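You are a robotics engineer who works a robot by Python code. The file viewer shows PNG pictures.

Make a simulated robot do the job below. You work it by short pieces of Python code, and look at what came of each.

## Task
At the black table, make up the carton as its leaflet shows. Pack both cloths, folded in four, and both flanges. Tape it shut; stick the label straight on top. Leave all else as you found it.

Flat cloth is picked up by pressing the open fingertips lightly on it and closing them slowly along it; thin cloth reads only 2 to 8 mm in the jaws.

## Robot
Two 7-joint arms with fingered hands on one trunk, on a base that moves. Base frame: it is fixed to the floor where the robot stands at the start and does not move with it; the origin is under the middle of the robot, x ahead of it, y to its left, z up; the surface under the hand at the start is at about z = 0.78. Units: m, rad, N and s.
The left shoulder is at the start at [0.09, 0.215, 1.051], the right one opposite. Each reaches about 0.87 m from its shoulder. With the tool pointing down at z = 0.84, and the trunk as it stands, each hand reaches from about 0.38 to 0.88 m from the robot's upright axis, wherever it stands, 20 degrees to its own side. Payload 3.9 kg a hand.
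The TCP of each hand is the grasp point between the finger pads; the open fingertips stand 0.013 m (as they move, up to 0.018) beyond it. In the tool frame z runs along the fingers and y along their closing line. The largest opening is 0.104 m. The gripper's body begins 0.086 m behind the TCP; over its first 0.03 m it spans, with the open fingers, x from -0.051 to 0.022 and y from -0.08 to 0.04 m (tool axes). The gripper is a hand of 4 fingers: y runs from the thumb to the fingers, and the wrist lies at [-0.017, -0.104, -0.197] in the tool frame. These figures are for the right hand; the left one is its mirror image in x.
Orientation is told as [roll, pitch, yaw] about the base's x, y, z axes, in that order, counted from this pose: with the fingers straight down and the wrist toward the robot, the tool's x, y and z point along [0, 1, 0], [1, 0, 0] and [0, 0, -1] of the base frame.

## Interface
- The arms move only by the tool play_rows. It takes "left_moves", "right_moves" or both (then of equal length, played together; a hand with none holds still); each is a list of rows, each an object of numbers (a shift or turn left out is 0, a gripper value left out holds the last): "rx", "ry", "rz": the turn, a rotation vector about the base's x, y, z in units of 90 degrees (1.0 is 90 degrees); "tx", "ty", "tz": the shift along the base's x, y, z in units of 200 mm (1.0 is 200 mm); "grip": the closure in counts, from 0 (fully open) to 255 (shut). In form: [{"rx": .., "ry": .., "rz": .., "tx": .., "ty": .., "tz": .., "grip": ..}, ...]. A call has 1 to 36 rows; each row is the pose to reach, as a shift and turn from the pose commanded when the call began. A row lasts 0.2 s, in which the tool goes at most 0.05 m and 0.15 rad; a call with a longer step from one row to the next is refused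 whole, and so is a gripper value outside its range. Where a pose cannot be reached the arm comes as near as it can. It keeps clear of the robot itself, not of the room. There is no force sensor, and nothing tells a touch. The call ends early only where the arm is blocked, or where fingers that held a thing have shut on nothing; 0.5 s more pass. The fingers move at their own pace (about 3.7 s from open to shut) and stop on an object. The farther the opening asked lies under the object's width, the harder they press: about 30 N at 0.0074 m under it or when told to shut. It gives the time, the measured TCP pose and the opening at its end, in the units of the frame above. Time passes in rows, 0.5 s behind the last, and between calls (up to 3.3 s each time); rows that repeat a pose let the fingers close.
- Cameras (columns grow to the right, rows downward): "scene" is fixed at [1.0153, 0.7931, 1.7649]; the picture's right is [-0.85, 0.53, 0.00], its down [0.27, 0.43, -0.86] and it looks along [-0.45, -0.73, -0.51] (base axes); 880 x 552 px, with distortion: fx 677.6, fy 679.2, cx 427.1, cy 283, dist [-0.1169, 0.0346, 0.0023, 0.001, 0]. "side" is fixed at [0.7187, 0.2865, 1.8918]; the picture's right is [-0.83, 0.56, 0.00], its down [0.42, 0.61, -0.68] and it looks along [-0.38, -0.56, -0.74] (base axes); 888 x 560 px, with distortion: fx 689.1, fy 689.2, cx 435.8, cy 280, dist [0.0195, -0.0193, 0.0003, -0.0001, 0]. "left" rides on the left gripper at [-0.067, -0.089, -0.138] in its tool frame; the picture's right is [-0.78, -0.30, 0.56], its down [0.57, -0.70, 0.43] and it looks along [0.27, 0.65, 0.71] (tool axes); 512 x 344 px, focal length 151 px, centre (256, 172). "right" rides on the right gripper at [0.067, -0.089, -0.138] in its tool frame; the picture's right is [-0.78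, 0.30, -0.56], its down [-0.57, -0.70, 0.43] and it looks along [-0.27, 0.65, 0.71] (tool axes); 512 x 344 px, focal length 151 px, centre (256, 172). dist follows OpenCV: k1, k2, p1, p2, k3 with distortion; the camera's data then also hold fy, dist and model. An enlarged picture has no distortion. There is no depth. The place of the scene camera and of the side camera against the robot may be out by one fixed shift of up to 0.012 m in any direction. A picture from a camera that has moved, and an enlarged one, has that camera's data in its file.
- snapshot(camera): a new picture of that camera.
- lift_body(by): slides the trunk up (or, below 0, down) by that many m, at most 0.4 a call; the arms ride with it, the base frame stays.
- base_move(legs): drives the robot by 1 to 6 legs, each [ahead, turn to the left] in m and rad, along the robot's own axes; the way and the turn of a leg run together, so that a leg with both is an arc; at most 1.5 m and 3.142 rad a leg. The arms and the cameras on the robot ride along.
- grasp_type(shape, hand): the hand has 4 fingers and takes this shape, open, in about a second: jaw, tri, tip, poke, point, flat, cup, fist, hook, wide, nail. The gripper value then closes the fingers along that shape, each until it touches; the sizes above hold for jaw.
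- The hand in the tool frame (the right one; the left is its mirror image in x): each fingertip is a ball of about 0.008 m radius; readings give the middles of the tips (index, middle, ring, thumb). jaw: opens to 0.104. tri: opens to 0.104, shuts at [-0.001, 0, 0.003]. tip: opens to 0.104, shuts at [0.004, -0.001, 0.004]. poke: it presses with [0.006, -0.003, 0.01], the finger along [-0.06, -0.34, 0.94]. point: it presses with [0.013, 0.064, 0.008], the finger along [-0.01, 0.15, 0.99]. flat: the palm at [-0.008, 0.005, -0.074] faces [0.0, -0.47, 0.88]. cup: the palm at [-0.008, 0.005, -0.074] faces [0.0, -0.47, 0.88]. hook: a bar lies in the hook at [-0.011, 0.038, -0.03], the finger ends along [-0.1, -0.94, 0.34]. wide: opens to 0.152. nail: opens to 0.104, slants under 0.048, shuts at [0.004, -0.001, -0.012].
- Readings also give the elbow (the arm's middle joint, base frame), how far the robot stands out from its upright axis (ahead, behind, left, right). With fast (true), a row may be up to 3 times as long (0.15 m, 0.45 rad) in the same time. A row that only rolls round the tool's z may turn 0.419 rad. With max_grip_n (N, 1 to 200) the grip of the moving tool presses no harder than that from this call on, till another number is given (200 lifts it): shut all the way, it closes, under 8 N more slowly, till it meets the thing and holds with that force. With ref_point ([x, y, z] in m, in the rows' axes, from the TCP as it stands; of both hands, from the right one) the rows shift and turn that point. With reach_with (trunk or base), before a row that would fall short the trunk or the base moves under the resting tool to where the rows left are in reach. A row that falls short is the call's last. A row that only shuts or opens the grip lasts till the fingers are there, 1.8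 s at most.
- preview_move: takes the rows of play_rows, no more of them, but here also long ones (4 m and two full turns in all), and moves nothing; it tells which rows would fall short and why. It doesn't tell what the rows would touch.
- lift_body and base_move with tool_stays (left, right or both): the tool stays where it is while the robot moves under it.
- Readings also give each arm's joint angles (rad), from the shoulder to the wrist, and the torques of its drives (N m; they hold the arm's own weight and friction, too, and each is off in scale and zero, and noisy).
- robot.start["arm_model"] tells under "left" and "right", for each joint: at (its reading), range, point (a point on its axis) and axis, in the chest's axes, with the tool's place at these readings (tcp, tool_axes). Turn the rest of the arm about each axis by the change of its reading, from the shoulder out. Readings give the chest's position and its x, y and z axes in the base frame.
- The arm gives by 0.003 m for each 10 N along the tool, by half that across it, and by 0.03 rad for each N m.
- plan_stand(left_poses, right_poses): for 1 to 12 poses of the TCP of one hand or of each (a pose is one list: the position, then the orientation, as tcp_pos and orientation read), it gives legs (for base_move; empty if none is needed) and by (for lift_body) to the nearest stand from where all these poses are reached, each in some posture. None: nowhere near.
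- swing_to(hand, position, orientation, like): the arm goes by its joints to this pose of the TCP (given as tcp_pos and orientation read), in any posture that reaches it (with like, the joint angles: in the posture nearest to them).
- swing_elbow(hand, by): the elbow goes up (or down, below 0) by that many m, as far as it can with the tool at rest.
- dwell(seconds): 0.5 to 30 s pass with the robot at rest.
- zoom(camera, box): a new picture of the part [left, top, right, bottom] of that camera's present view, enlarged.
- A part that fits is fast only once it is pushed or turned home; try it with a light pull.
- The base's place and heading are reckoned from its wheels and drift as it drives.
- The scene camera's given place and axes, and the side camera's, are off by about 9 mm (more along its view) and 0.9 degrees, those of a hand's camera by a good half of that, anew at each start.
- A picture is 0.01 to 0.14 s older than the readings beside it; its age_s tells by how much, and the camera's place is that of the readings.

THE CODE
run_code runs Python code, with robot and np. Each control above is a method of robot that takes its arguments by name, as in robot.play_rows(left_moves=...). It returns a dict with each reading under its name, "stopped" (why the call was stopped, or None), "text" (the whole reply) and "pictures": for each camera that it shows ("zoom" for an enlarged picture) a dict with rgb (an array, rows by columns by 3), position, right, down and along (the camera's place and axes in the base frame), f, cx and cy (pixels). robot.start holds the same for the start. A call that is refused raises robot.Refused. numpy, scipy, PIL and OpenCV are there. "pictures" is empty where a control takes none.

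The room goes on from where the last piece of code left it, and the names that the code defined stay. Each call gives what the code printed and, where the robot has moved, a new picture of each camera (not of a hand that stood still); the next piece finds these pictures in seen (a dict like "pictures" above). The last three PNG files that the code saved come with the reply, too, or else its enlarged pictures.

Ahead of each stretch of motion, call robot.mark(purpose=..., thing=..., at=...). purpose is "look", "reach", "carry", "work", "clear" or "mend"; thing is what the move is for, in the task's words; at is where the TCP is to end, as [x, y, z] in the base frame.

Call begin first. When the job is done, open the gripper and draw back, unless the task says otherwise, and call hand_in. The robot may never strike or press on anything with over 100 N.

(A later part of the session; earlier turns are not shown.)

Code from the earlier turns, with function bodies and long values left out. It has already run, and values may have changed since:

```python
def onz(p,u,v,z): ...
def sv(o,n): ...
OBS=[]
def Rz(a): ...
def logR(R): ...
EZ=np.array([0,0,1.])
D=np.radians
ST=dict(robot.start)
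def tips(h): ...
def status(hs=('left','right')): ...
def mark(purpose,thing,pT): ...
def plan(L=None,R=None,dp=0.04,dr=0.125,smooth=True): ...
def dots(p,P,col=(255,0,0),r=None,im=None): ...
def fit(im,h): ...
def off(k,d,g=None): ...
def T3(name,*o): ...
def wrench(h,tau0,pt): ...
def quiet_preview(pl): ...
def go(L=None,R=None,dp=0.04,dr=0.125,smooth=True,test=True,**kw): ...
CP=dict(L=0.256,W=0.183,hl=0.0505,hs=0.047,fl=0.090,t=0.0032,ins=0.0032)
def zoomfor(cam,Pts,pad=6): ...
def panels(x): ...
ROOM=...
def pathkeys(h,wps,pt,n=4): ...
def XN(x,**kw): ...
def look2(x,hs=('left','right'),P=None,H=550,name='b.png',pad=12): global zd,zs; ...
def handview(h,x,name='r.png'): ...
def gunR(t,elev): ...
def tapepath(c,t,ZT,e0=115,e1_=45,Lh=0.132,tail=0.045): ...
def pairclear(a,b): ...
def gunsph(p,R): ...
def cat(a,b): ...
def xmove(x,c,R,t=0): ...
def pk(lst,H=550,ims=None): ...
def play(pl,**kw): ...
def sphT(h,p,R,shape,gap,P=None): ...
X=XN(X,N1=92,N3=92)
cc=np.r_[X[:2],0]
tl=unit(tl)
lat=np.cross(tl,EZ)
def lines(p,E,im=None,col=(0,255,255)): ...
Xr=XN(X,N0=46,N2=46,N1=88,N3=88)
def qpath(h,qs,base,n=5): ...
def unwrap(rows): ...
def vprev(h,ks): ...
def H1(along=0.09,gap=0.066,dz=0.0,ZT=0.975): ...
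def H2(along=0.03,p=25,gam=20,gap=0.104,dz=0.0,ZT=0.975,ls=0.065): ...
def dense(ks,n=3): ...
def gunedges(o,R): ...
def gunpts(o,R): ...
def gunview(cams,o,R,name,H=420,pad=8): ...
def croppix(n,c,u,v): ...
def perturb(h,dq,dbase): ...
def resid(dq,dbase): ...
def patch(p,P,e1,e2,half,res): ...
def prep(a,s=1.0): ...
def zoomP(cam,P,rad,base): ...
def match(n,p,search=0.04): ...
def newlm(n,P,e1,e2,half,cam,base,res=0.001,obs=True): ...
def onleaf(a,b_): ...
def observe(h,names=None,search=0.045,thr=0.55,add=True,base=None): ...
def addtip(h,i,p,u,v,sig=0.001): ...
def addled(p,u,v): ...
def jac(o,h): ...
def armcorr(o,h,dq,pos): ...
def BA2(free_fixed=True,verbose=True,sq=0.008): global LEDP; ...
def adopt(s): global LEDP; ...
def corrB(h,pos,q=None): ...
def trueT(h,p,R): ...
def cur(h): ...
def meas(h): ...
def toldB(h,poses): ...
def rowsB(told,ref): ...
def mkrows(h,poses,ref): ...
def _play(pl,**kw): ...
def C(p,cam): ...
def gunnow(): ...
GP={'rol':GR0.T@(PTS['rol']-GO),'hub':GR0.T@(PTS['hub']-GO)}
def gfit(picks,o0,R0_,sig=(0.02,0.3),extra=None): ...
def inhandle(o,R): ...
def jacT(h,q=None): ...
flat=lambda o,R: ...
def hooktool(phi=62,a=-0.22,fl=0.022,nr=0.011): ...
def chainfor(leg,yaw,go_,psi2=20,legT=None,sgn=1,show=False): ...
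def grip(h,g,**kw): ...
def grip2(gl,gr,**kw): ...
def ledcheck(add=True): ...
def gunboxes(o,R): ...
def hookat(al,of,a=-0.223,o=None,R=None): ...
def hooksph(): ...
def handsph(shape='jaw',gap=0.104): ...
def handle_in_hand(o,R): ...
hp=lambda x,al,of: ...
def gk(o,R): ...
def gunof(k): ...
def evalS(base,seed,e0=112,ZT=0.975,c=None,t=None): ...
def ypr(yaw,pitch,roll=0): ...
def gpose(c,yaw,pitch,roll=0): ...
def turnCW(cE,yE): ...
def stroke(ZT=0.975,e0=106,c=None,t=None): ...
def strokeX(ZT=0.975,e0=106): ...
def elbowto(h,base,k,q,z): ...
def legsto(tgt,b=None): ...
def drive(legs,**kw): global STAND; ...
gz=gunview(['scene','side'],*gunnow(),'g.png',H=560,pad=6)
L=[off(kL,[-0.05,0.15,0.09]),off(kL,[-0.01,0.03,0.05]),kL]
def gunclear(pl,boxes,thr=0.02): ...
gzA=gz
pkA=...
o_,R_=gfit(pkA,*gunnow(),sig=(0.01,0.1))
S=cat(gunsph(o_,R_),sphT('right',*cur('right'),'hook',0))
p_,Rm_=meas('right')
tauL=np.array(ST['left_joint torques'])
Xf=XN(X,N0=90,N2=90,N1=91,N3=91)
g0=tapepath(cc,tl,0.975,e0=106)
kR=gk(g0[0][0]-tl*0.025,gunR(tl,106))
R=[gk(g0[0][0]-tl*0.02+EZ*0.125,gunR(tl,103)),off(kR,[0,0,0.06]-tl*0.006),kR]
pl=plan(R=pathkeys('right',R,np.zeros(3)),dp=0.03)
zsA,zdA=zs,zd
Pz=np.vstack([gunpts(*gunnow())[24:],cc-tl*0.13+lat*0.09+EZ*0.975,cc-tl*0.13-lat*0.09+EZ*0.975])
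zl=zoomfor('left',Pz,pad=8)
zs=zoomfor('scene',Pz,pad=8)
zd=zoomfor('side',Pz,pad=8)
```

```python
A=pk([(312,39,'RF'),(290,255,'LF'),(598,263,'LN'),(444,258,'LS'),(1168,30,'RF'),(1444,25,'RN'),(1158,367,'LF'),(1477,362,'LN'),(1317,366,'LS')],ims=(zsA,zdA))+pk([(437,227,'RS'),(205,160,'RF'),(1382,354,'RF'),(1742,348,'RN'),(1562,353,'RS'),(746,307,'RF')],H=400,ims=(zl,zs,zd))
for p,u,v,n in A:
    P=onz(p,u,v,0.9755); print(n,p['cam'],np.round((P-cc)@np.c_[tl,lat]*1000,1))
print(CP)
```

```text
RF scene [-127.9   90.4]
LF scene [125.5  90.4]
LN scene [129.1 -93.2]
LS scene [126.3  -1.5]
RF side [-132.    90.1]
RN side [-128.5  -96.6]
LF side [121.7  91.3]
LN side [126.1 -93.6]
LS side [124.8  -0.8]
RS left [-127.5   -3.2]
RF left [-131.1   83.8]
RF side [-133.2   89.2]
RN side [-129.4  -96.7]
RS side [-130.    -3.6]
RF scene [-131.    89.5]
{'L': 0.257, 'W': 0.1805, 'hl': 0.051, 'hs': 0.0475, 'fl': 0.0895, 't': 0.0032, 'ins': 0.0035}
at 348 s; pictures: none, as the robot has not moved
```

```python
cc=cc-0.0025*tl-0.0022*lat; tl=Rz(D(-0.5))@tl; lat=np.cross(tl,EZ); ZT=0.9755
X=xmove(X,X[:3],Rz(D(-0.5)),np.r_[cc[:2]-X[:2],0]); Xf=XN(X,N0=90,N2=90,N1=91,N3=91)
def gat(al,z,e,la=0.0): return gk(cc+tl*al+lat*la+EZ*z,gunR(tl,e))
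def gstat(tau0=None):
    o,R=gunnow(); oc=gunof(cur('right'))[0]
    print('roller al,lat,z',np.round([(o-cc)@tl,(o-cc)@lat,o[2]],4),'err',np.round([(o-oc)@tl*1000,(o-oc)@lat*1000,(o-oc)[2]*1000],1),'tips',np.round((np.array(ST['right_fingertips'])[:3]-FT0)[:,1:]*1000).astype(int).tolist(),end=' ')
    if tau0 is not None: w=wrench('right',tau0,o); print('push al,lat,z',np.round([w@tl,w@lat,w[2]],1),end=' ')
    T_=tips('left'); print('L',np.round((meas('left')[0]-cur('left')[0])*1000,1))
FT0=np.array(ST['right_fingertips'])[:3]
mark('work','tape',gat(-0.144,0.927,106)[0])
go(R=[gat(-0.150,0.927,106)],dp=0.01); tauR=np.array(ST['right_joint torques']); gstat(tauR)
go(R=[gat(-0.141,0.927,106)],dp=0.005,test=False); gstat(tauR)
def tapeview(name='g.png',H=400,cams=('left','scene','side'),wire=True):
    global zz
    o,R=gunnow(); Pz=np.vstack([o+R@[-0.06,0.03,0],o+lat*0.06,o-lat*0.06,o+tl*0.05,o-tl*0.06,o-EZ*0.03])
    zz=[zoomfor(c,Pz,pad=8) for c in cams]; sv(np.hstack([fit(lines(z,gunedges(o,R)[12:44]) if wire else np.asarray(z['rgb']).astype('uint8'),H) for z in zz]),name)
tapeview()
```

```text
roller al,lat,z [-0.1487  0.0016  0.9279] err [1.3 1.5 0.8] tips [[0, -1], [0, 0], [0, 0]] push al,lat,z [0. 0. 0.] L [ 0.1 -1.6 10.1]
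roller al,lat,z [-0.1421  0.0014  0.927 ] err [-1.2  1.4 -0. ] tips [[0, -1], [0, 0], [0, -1]] push al,lat,z [ 0.8 -0.   0.1] L [ 0.1 -1.6 10.1]
at 350 s; pictures: scene, right, side, g.png
```

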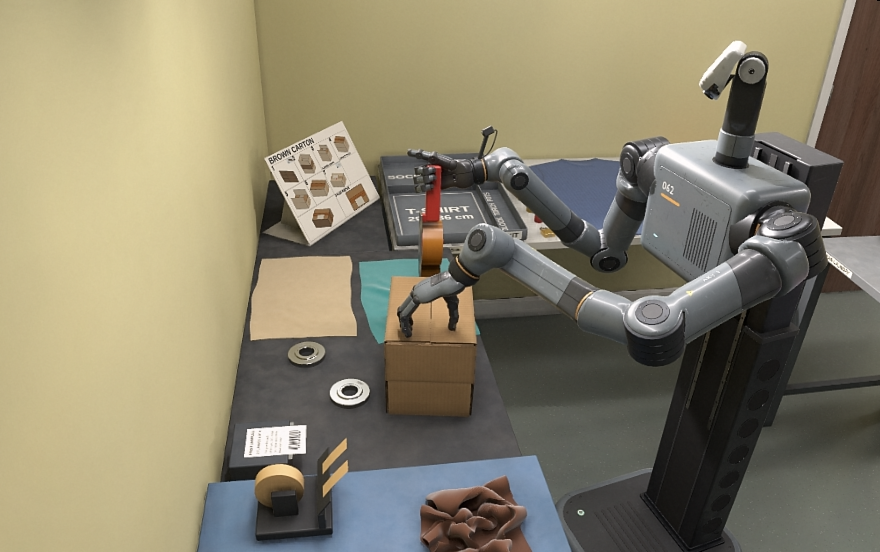

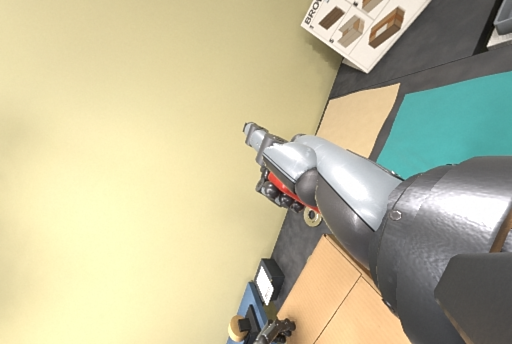

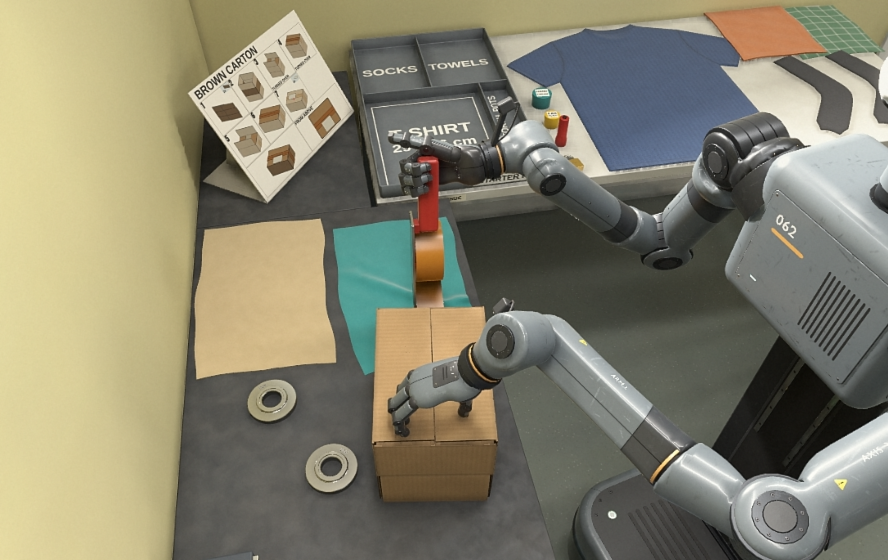

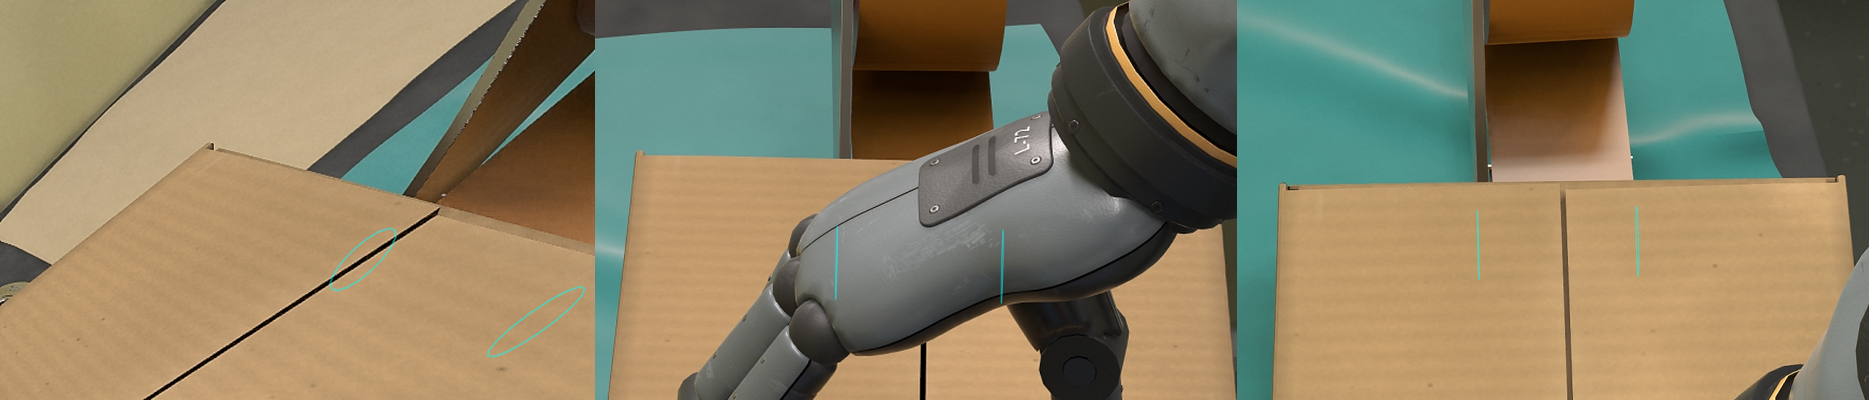

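```python
go(R=[gat(-0.129,0.927,106)],dp=0.004,test=False); gstat(tauR); status(['right']); tapeview()
```

```text
roller al,lat,z [-0.1345  0.0006  0.9264] err [-5.5  0.6 -0.6] tips [[-1, -1], [-1, -1], [0, -1]] push al,lat,z [ 2.6 -0.  -0.2] L [-0.6 -2.5  9.9]
t 351.1 base [-0.169  0.023  0.205  1.251]
right tcp [ 0.4483 -0.2678  1.1933] err [-0.8 -2.1  0.2] mm [-0.8 -0.1 -0.1] gap 0.0059 q [-0.09  0.28  0.37  2.36  0.37 -0.91  1.92] tau [9.39, 5.96, 2.25, 8.23, 0.02, 2.0, 0.58]
at 351 s; pictures: scene, right, side, g.png
```

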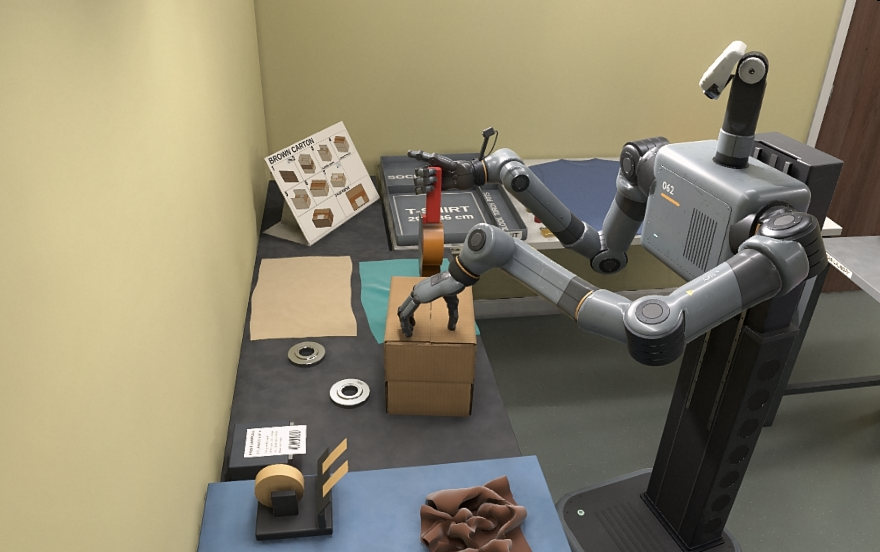

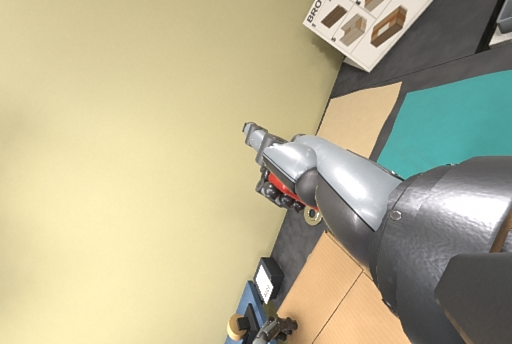

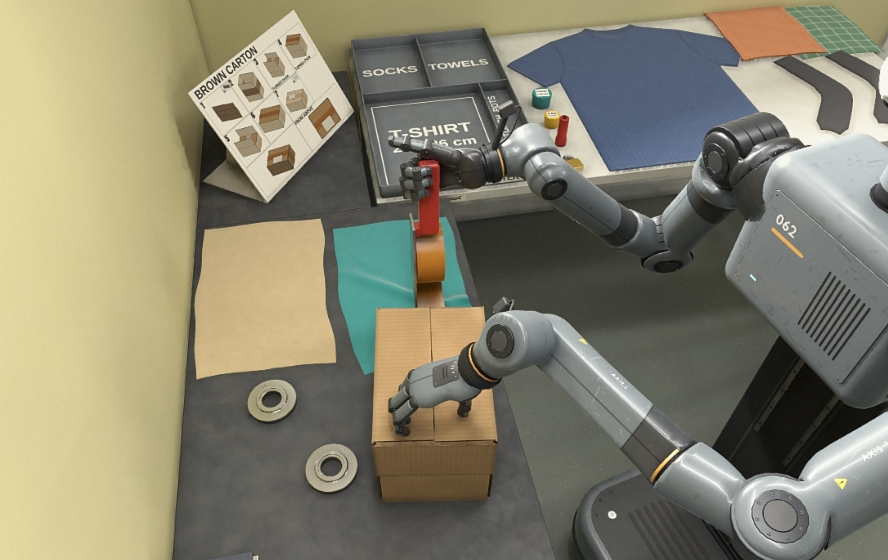

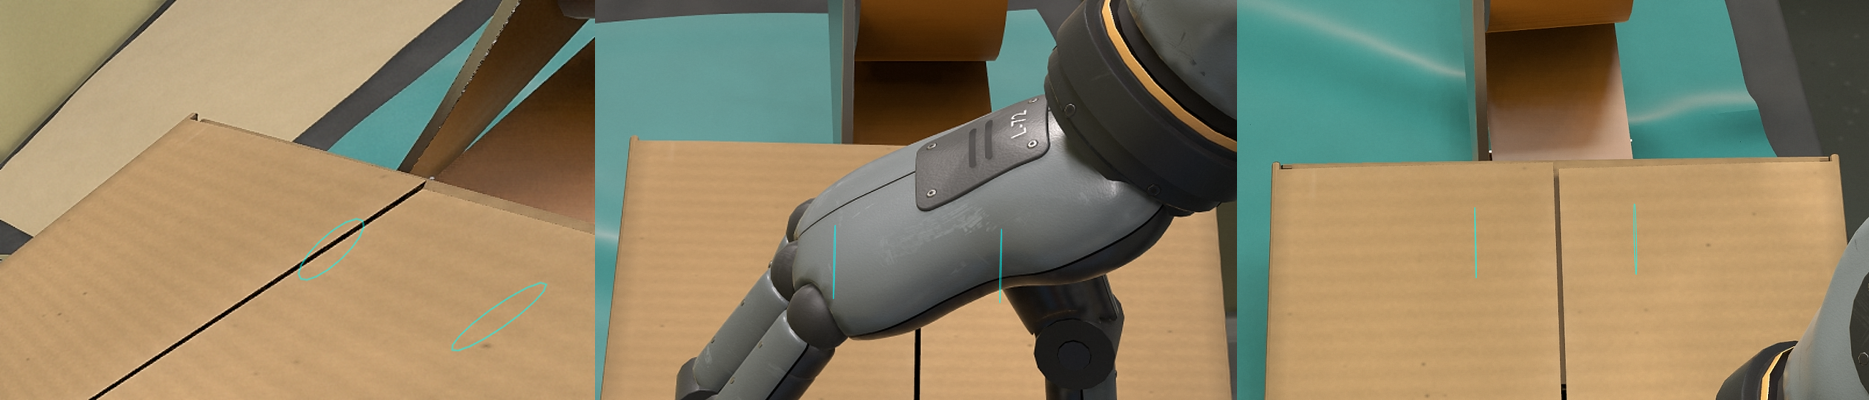

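```python
go(R=[gat(-0.121,0.927,107)],dp=0.004,test=False); gstat(tauR)
go(R=[gat(-0.121,0.952,107)],dp=0.007,test=False); gstat(tauR); status(['right']); tapeview()
```

```text
roller al,lat,z [-0.1296  0.0005  0.9259] err [-8.6  0.5 -1.1] tips [[-1, -1], [-1, -1], [0, -1]] push al,lat,z [ 3.6 -0.  -0.4] L [-0.3 -2.5  9.6]
roller al,lat,z [-0.1281 -0.0004  0.9498] err [-7.1 -0.4 -2.2] tips [[-2, -2], [0, -2], [-1, -3]] push al,lat,z [ 3.3 -0.1  0.2] L [-0.3 -2.5  9.5]
t 353.3 base [-0.168  0.022  0.207  1.251]
right tcp [ 0.4491 -0.2639  1.216 ] err [-0.5 -1.5 -0.9] mm [-1.2  0.2 -0. ] gap 0.0056 q [-0.04  0.3   0.38  2.38  0.37 -0.99  1.96] tau [10.69, 5.92, 2.0, 7.87, 0.16, 2.06, 0.88]
at 353 s; pictures: scene, right, side, g.png
```

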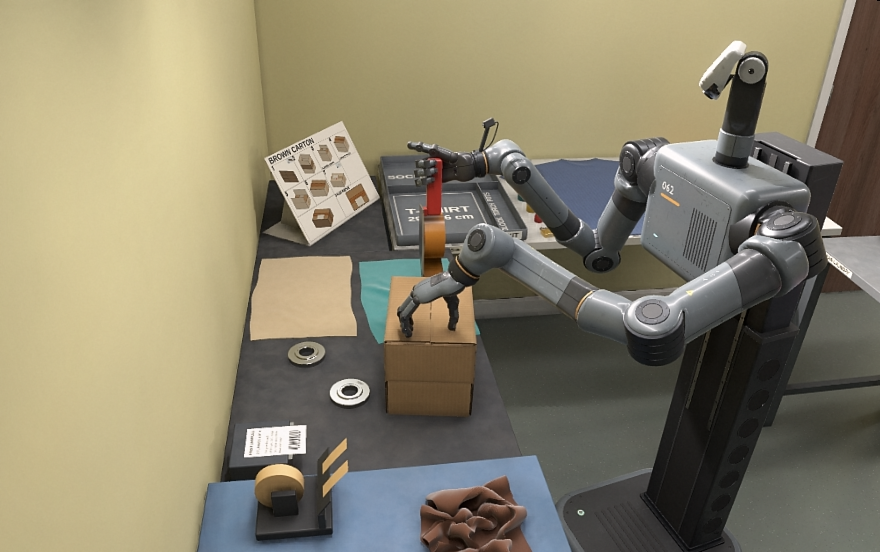

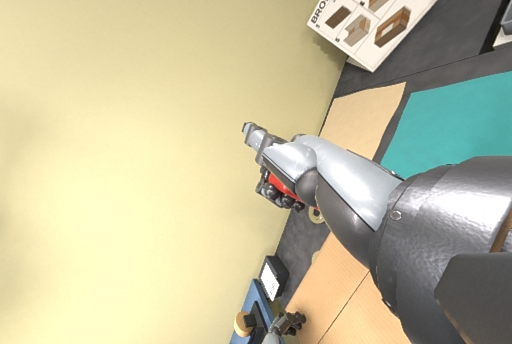

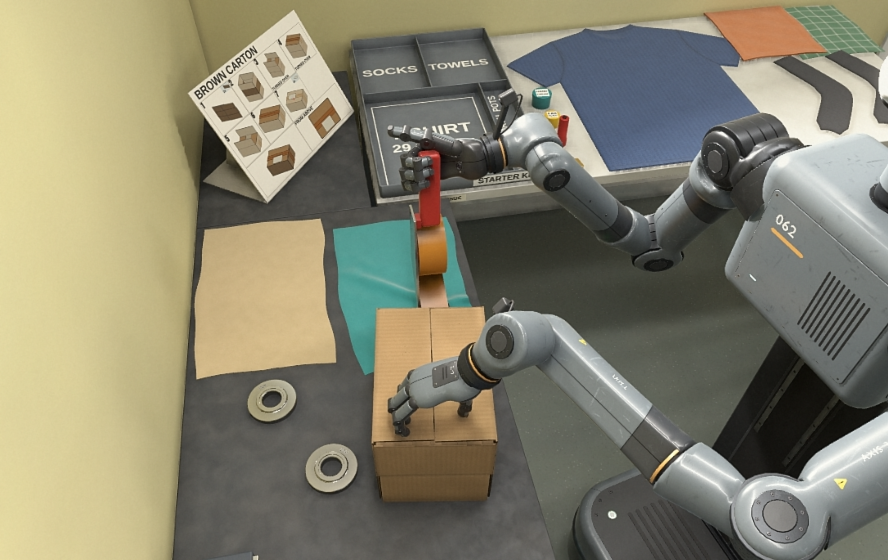

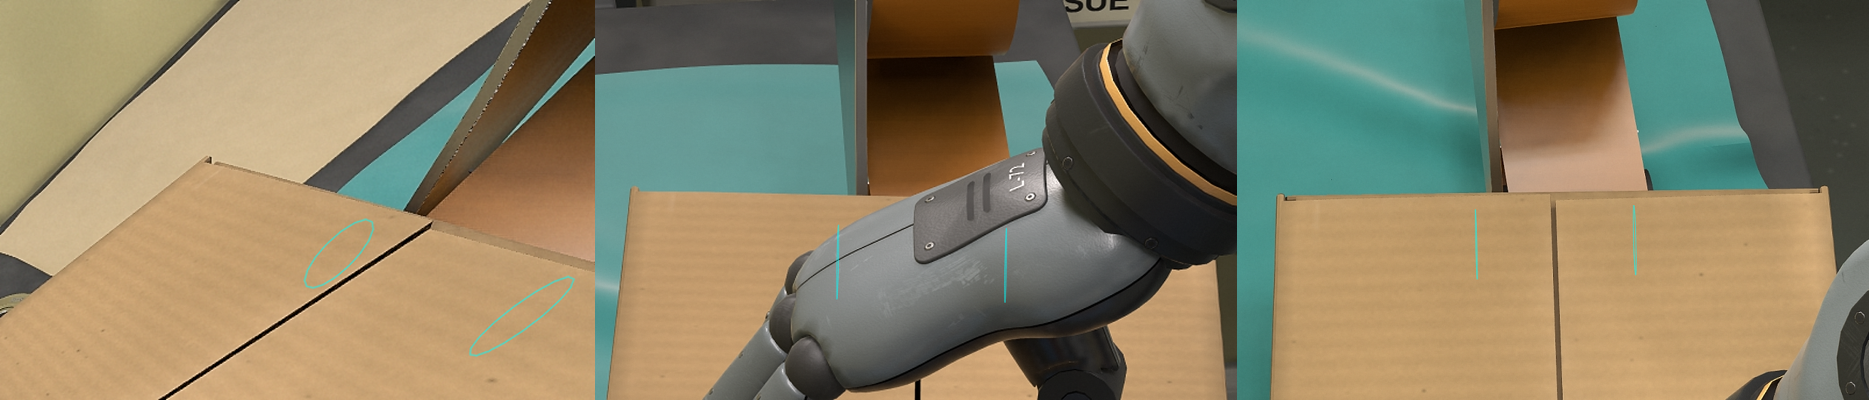

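```python
gz=gunview(['scene','side'],*gunnow(),'g.png',H=600,pad=4)
```

```text
at 353 s; pictures: g.png
```

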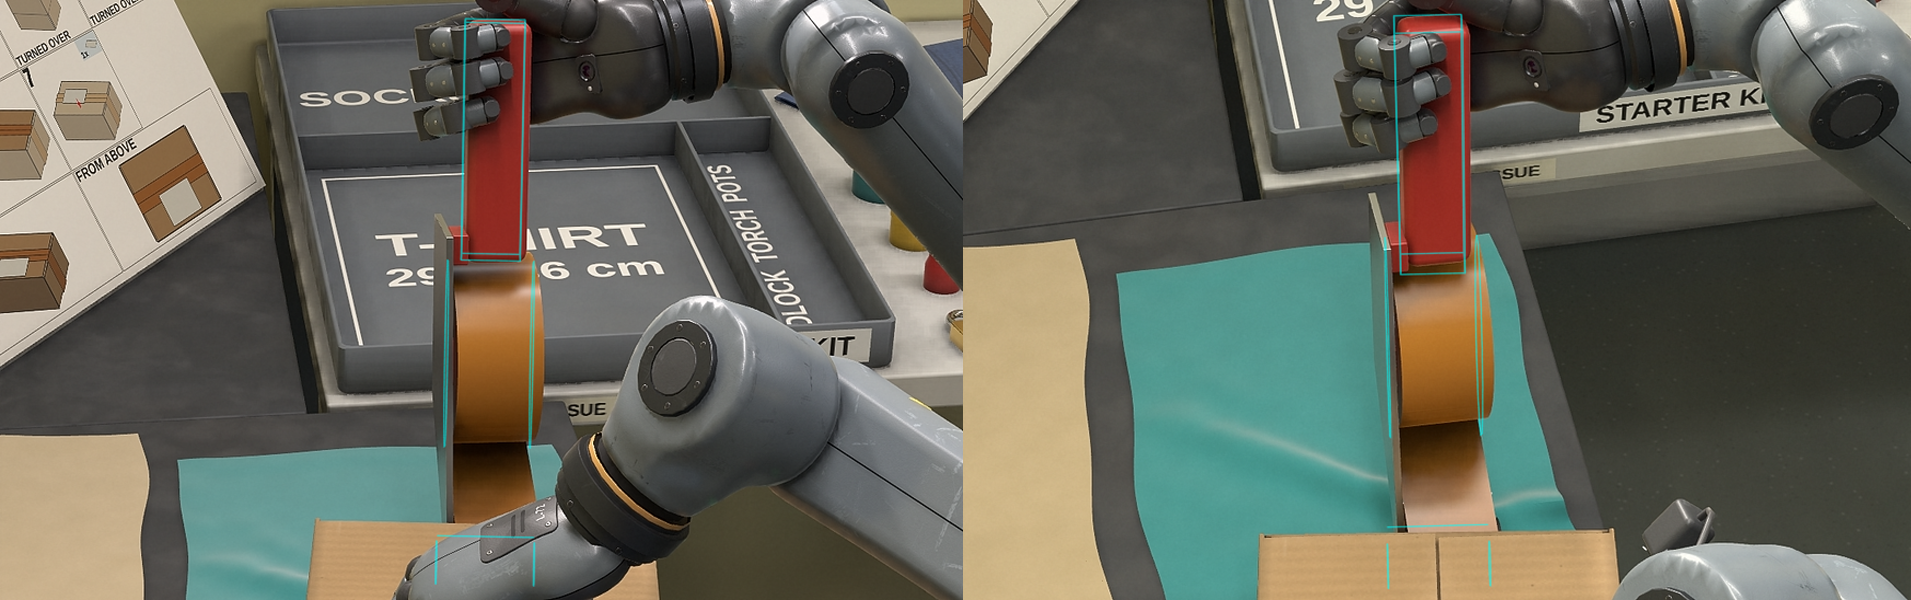

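```python
oA,RA=o_,R_
for n,a,b_ in (('pT',(413,201),(1288,184)),('pL',(416,233),(1294,257))):
    o2=pk([a+(n,),b_+(n,)],H=560,ims=(gzA['scene'],gzA['side'])); P=T3(n,*[x[:3] for x in o2]); GP[n]=RA.T@(P-oA); print(GP[n])
pkB=pk([(437,214,'pT'),(446,236,'pL'),(1372,194,'pT'),(1387,250,'pL'),(501,23,(-0.293,0.026,0)),(497,263,(-0.167,0.017,0)),(1434,21,(-0.293,0.026,0)),(1438,266,(-0.167,0.017,0))],H=600,ims=(gz['scene'],gz['side']))
o_,R_=gfit(pkB,*gunnow(),sig=(0.02,0.2),extra=lambda o,R:[(max(((o+R@[0,0,s_*0.027])-cc)@tl for s_ in (-1,1))+0.1437)/0.002])
def gang(o,R):
    print('roller',np.round([(o-cc)@tl,(o-cc)@lat,o[2]],4),'elev %.1f twist %.1f tilt %.1f'%(np.degrees(np.arctan2(-R[2,0],-R[:,0]@tl)),np.degrees(np.arcsin(R[:,2]@tl)),np.degrees(np.arcsin(R[2,2]))))
gang(o_,R_); gang(*gunnow()); handle_in_hand(o_,R_)
sv(np.hstack([fit(dots(gz[c],np.array([o_+R_@GP[n] for n in ('pT','pL')]),im=lines(gz[c],gunedges(o_,R_))),600) for c in ('scene','side')]),'g.png')
```

```text
pT [ 0.4639 -0.2047  1.2493] [0. 0.]
[-0.1782  0.0699 -0.0295]
pL [ 0.4692 -0.1488  1.2519] [0.1 0.1]
[-0.1799  0.0138 -0.0264]
res [ 0.5  1.3  1.5 -0.3 -0.3  1.  -1.1 -0.8  0.  -0.1 -0.7 -3.5  0.3  2.9  0.  -0.8]
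roller [-0.1459 -0.0033  0.9425] elev 102.0 twist -3.7 tilt -1.2
roller [-0.1281 -0.0004  0.9498] elev 105.8 twist 0.0 tilt 0.0
  a -0.17 x -0.108 along 0.025 off 0.014
  a -0.20 x -0.079 along 0.018 off 0.015
  a -0.23 x -0.050 along 0.012 off 0.016
  a -0.26 x -0.020 along 0.005 off 0.017
  a -0.29 x 0.009 along -0.002 off 0.019
  g3 in (along,off) [-0.93 -0.31]
  tips [[0.007, -0.001, 0.032], [-0.012, 0.003, 0.03], [-0.03, 0.011, 0.031], [0.053, 0.051, 0.01]]
at 353 s; pictures: g.png
```

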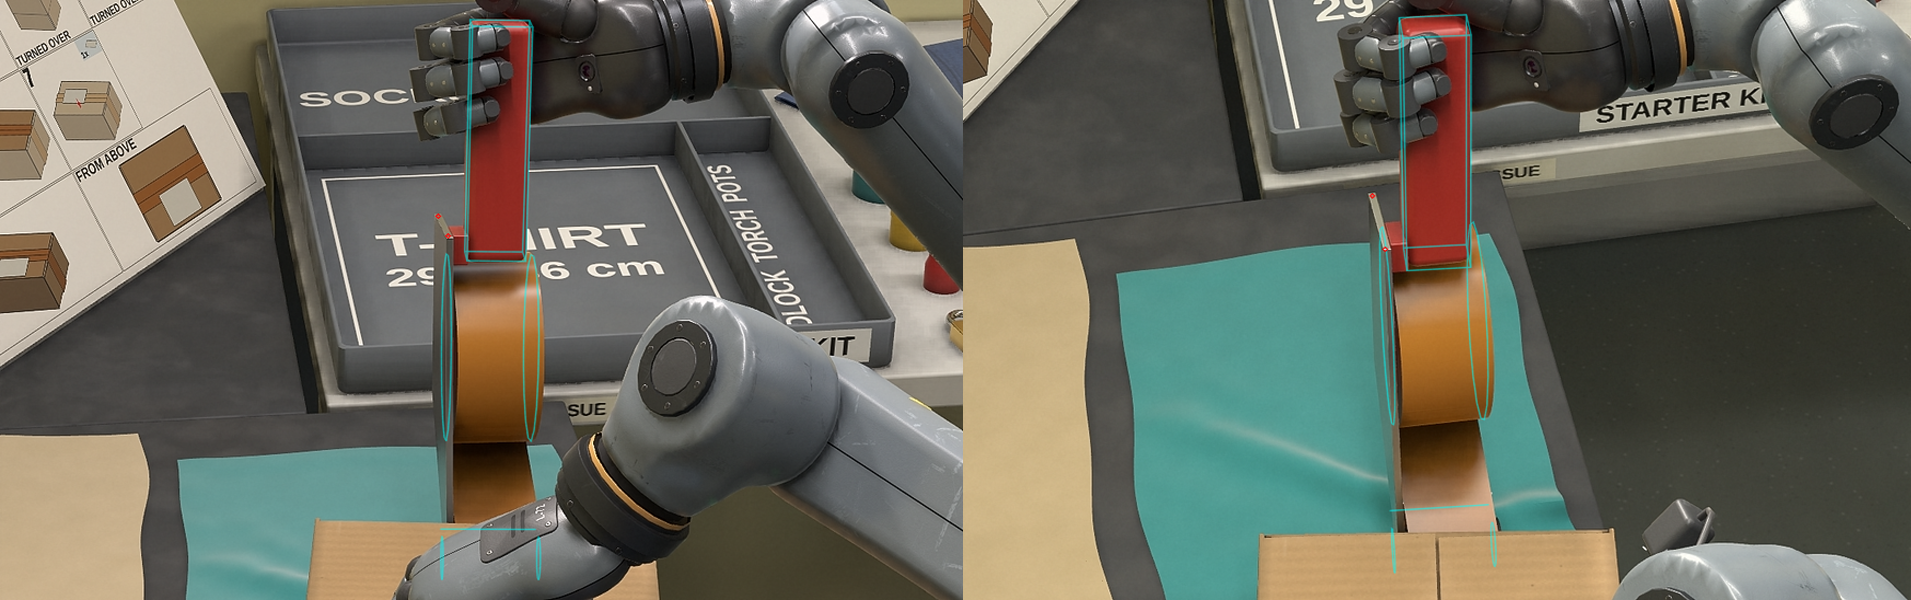

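```python
p_,Rm_=meas('right'); GINT=(Rm_.T@(o_-p_),Rm_.T@R_); FT0=np.array(ST['right_fingertips'])[:3]; gang(*gunof(cur('right')))
R=[gat(-0.1375,0.958,103,-0.002),gat(-0.137,0.971,103,-0.001),gat(-0.135,0.979,103),gat(-0.127,0.9825,102),gat(-0.11,0.9825,100),gat(-0.09,0.9825,98)]
pl=plan(R=R,dp=0.008,dr=0.03); print(len(pl['right']),quiet_preview(pl)[:40])
play(pl); gstat(tauR); status(['right']); tapeview(wire=False); 
gz=gunview(['scene','side'],*gunnow(),'b.png',H=600,pad=4)
```

```text
roller [-0.1386 -0.0029  0.9443] elev 103.2 twist -3.7 tilt -1.3
15 every row is in reach
right fingertips a
roller al,lat,z [-0.1156 -0.0001  0.984 ] err [-25.9  -0.    1.5] tips [[-2, -2], [-3, -1], [1, 1]] push al,lat,z [ 9.3 -1.7 -8.3] L [-1.2 -1.9  9.3]
t 356.7 base [-0.17   0.022  0.205  1.251]
right tcp [ 0.4626 -0.1982  1.2608] err [-3.6 -5.   3.2] mm [-4.3  0.1  0.3] gap 0.0053 q [ 0.17  0.37  0.15  2.38  0.03 -1.21  2.09] tau [10.27, 1.71, -1.46, 4.54, 2.28, 0.96, 2.22]
at 357 s; pictures: scene, right, side, g.png, b.png
```

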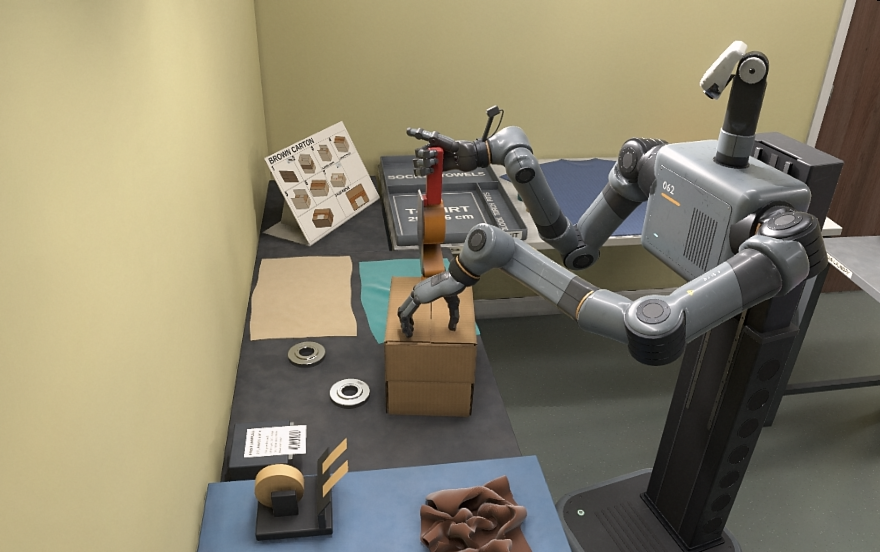

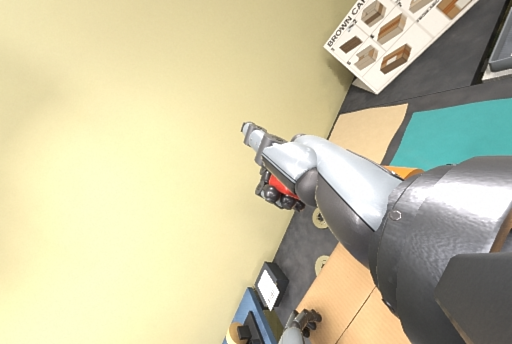

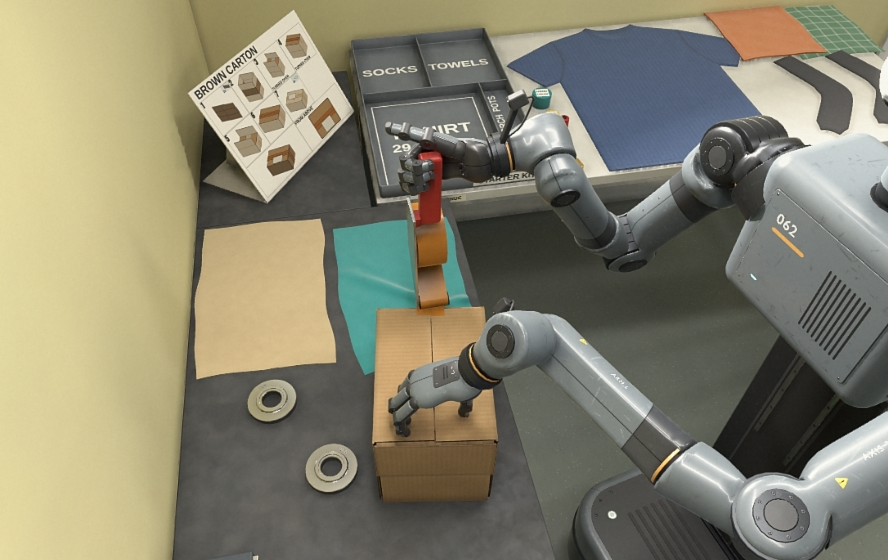

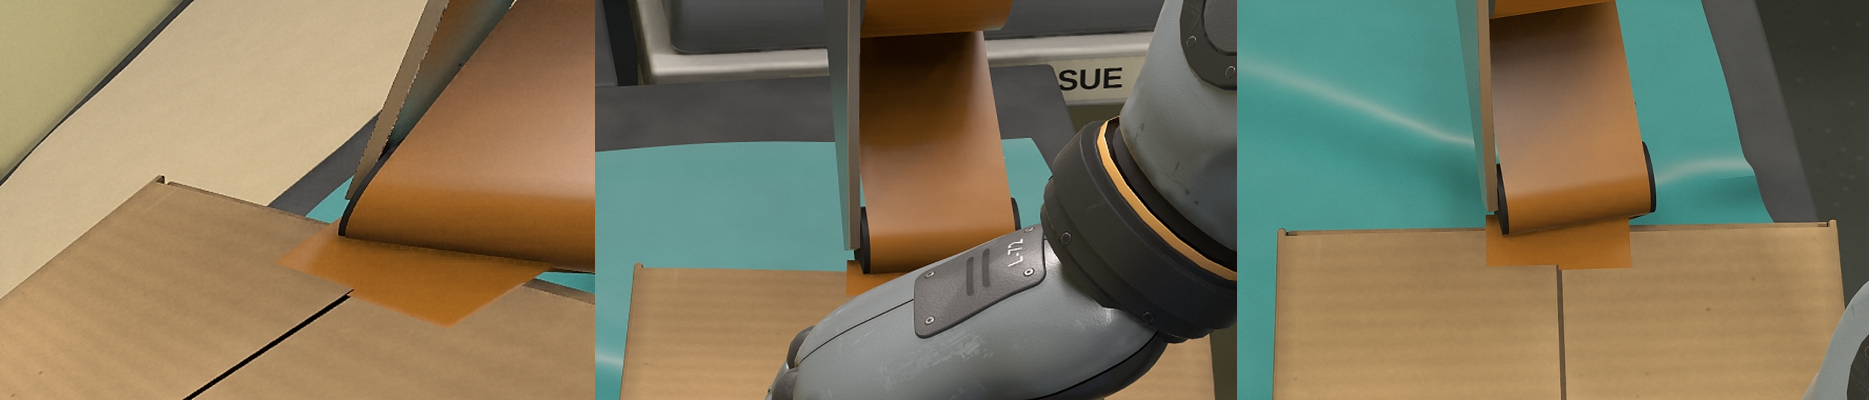

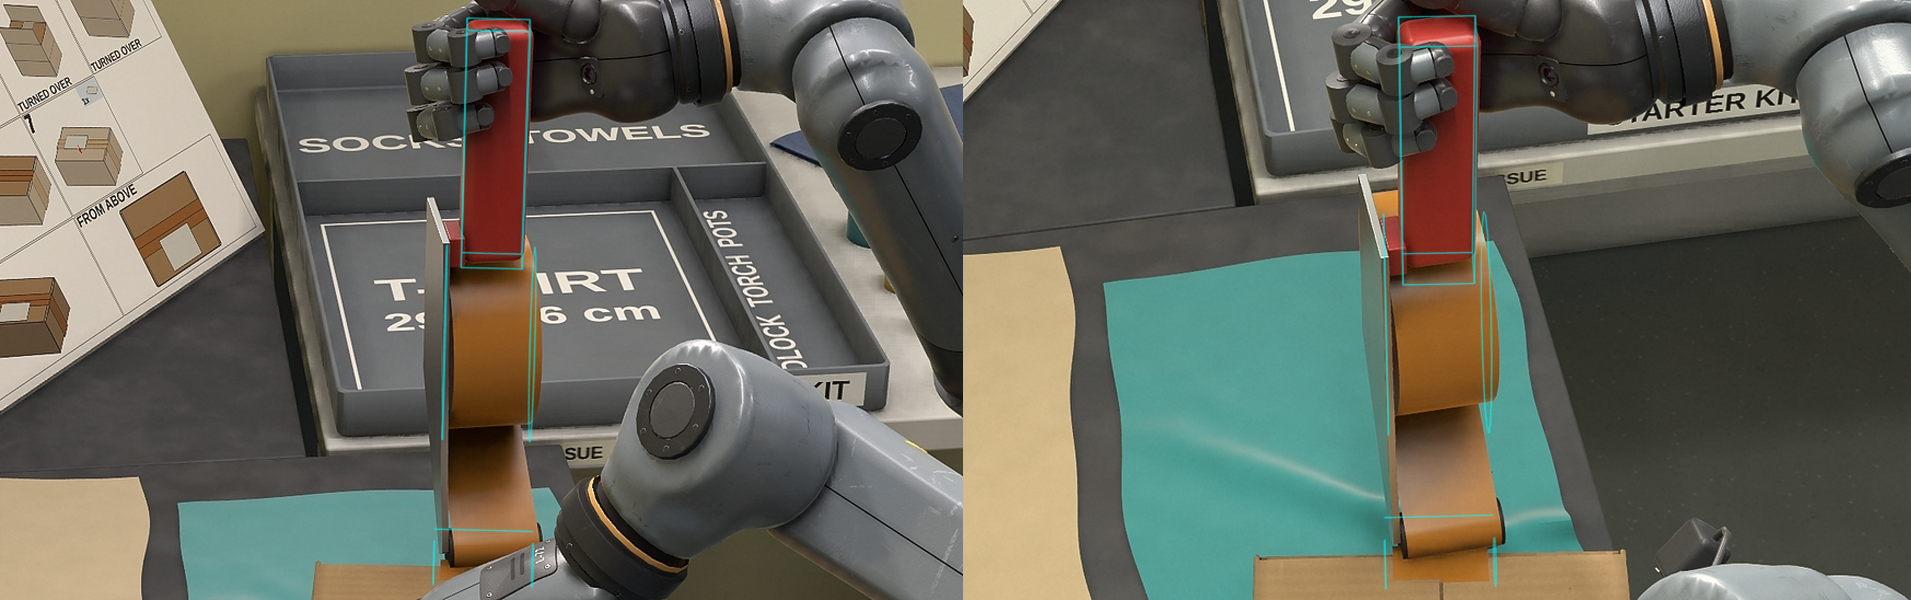

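```python
go(R=[gat(-0.116,0.9845,100),gat(-0.12,0.989,100)],dp=0.007,test=False); gstat(tauR)
tapeview(wire=False); gz=gunview(['scene','side'],*gunnow(),'b.png',H=600,pad=4)
```

```text
roller al,lat,z [-0.1178 -0.0004  0.9896] err [ 2.1 -0.4  0.6] tips [[-2, -4], [-3, -2], [-2, 0]] push al,lat,z [-0.1  1.2 -1.1] L [-0.7 -1.8  9.4]
at 359 s; pictures: scene, right, side, g.png, b.png
```

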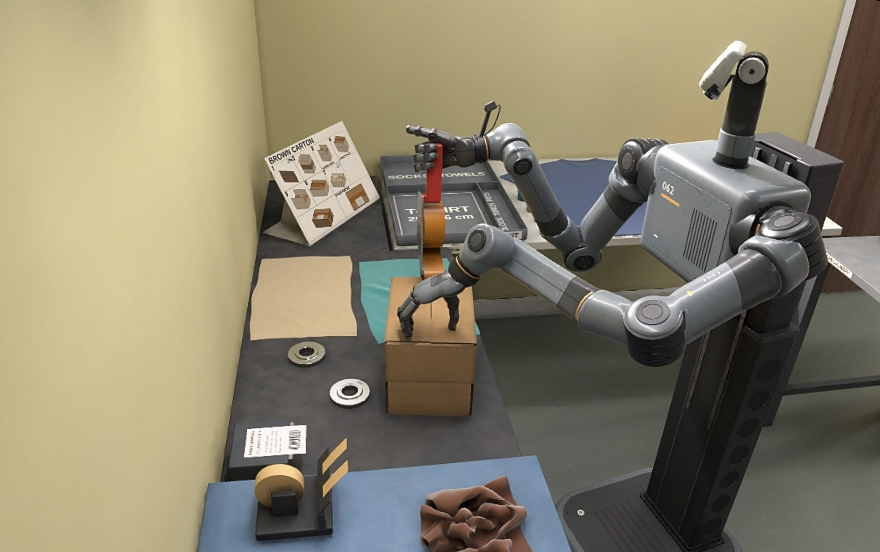

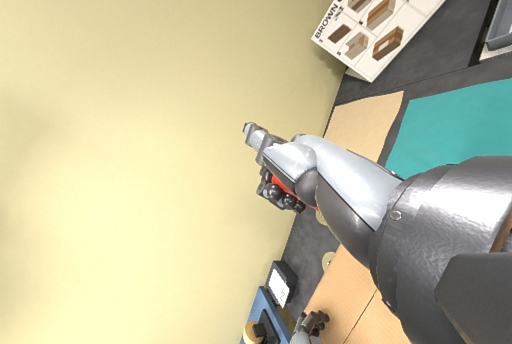

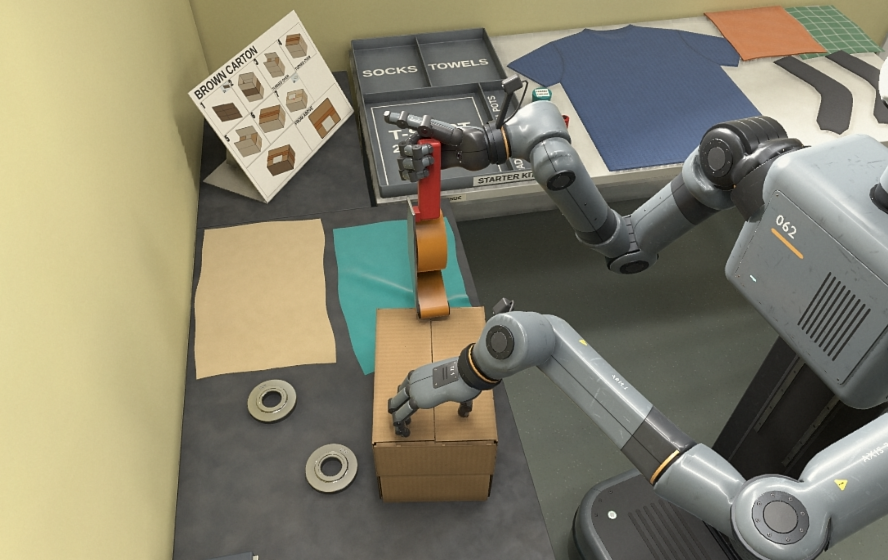

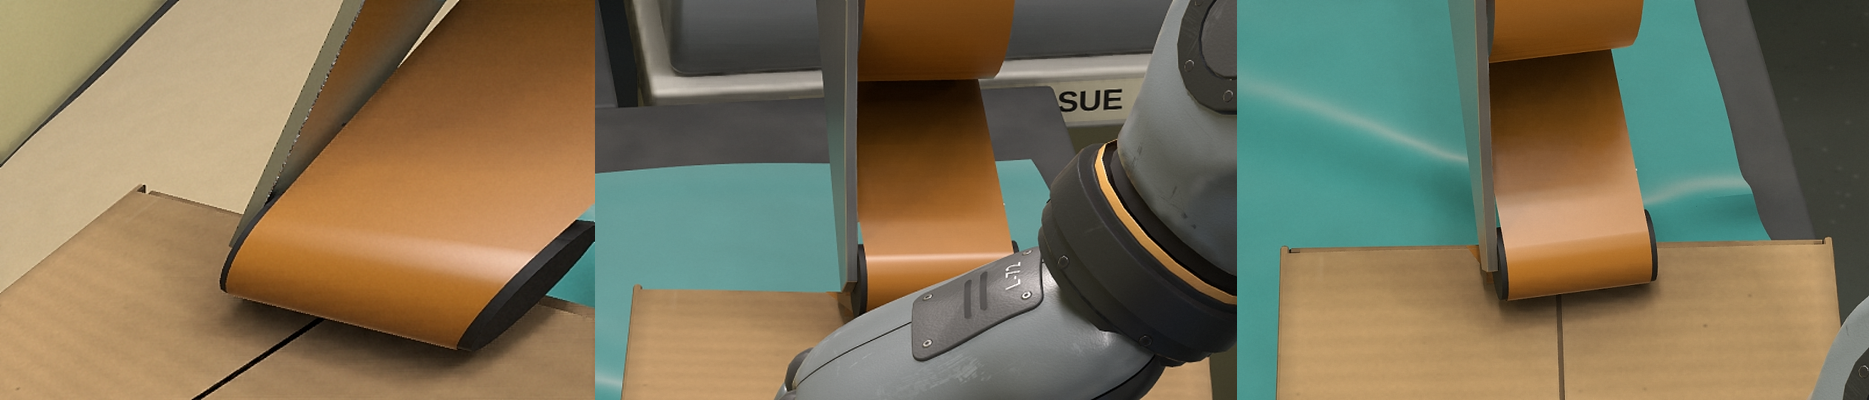

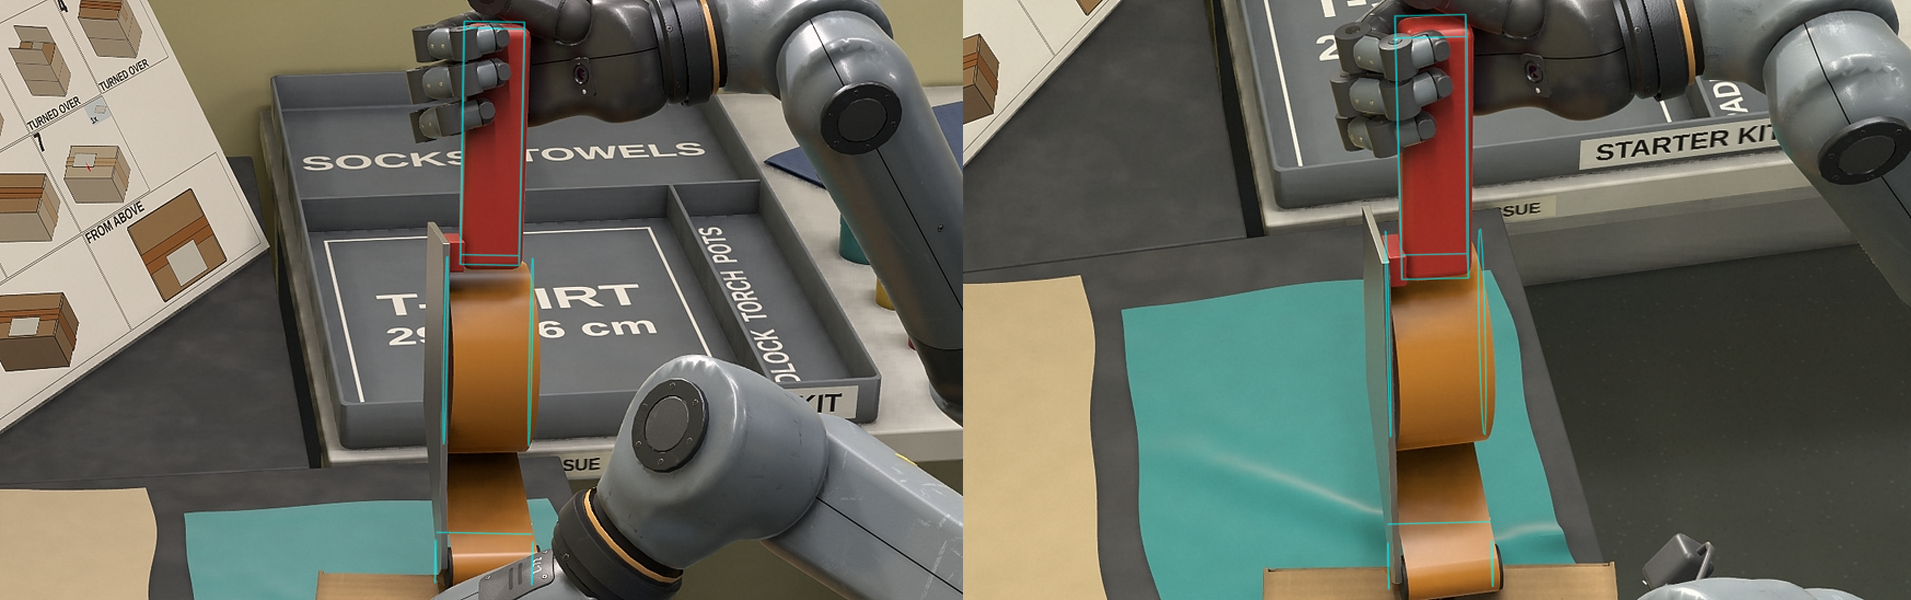

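```python
pkB=pk([(431,222,'pT'),(444,235,'pL'),(1367,203,'pT'),(1387,262,'pL'),(498,25,(-0.293,0.026,0)),(493,268,(-0.167,0.017,0)),(1437,22,(-0.293,0.026,0)),(1440,277,(-0.167,0.017,0))],H=600,ims=(gz['scene'],gz['side']))+pk([(1652,245,'rol'),(1501,263,(0,0,-0.027)),(530,282,'rol')],H=400,ims=zz)
o_,R_=gfit(pkB,*gunnow(),sig=(0.02,0.2)); gang(o_,R_); gang(*gunnow()); handle_in_hand(o_,R_)
sv(np.hstack([fit(lines(z,gunedges(o_,R_)),400) for z in zz]),'g.png')
```

```text
res [ 0.6 -0.3  1.5  2.4 -0.3  2.5 -1.2 -1.   0.4 -1.5  0.6 -4.6 -0.9  0.7 -0.2 -0.3 -0.6  1.6 -6.5  0.1  1.8  1.3]
roller [-0.1078 -0.0033  0.9936] elev 102.5 twist -5.8 tilt -1.7
roller [-0.1178 -0.0004  0.9896] elev 100.3 twist 0.1 tilt 0.0
  a -0.17 x -0.108 along 0.022 off 0.018
  a -0.20 x -0.078 along 0.016 off 0.018
  a -0.23 x -0.049 along 0.009 off 0.018
  a -0.26 x -0.020 along 0.003 off 0.018
  a -0.29 x 0.009 along -0.004 off 0.018
  g3 in (along,off) [-0.89 -0.41]
  tips [[0.007, -0.004, 0.03], [-0.011, -0.001, 0.029], [-0.03, 0.009, 0.032], [0.052, 0.052, 0.01]]
at 359 s; pictures: g.png
```

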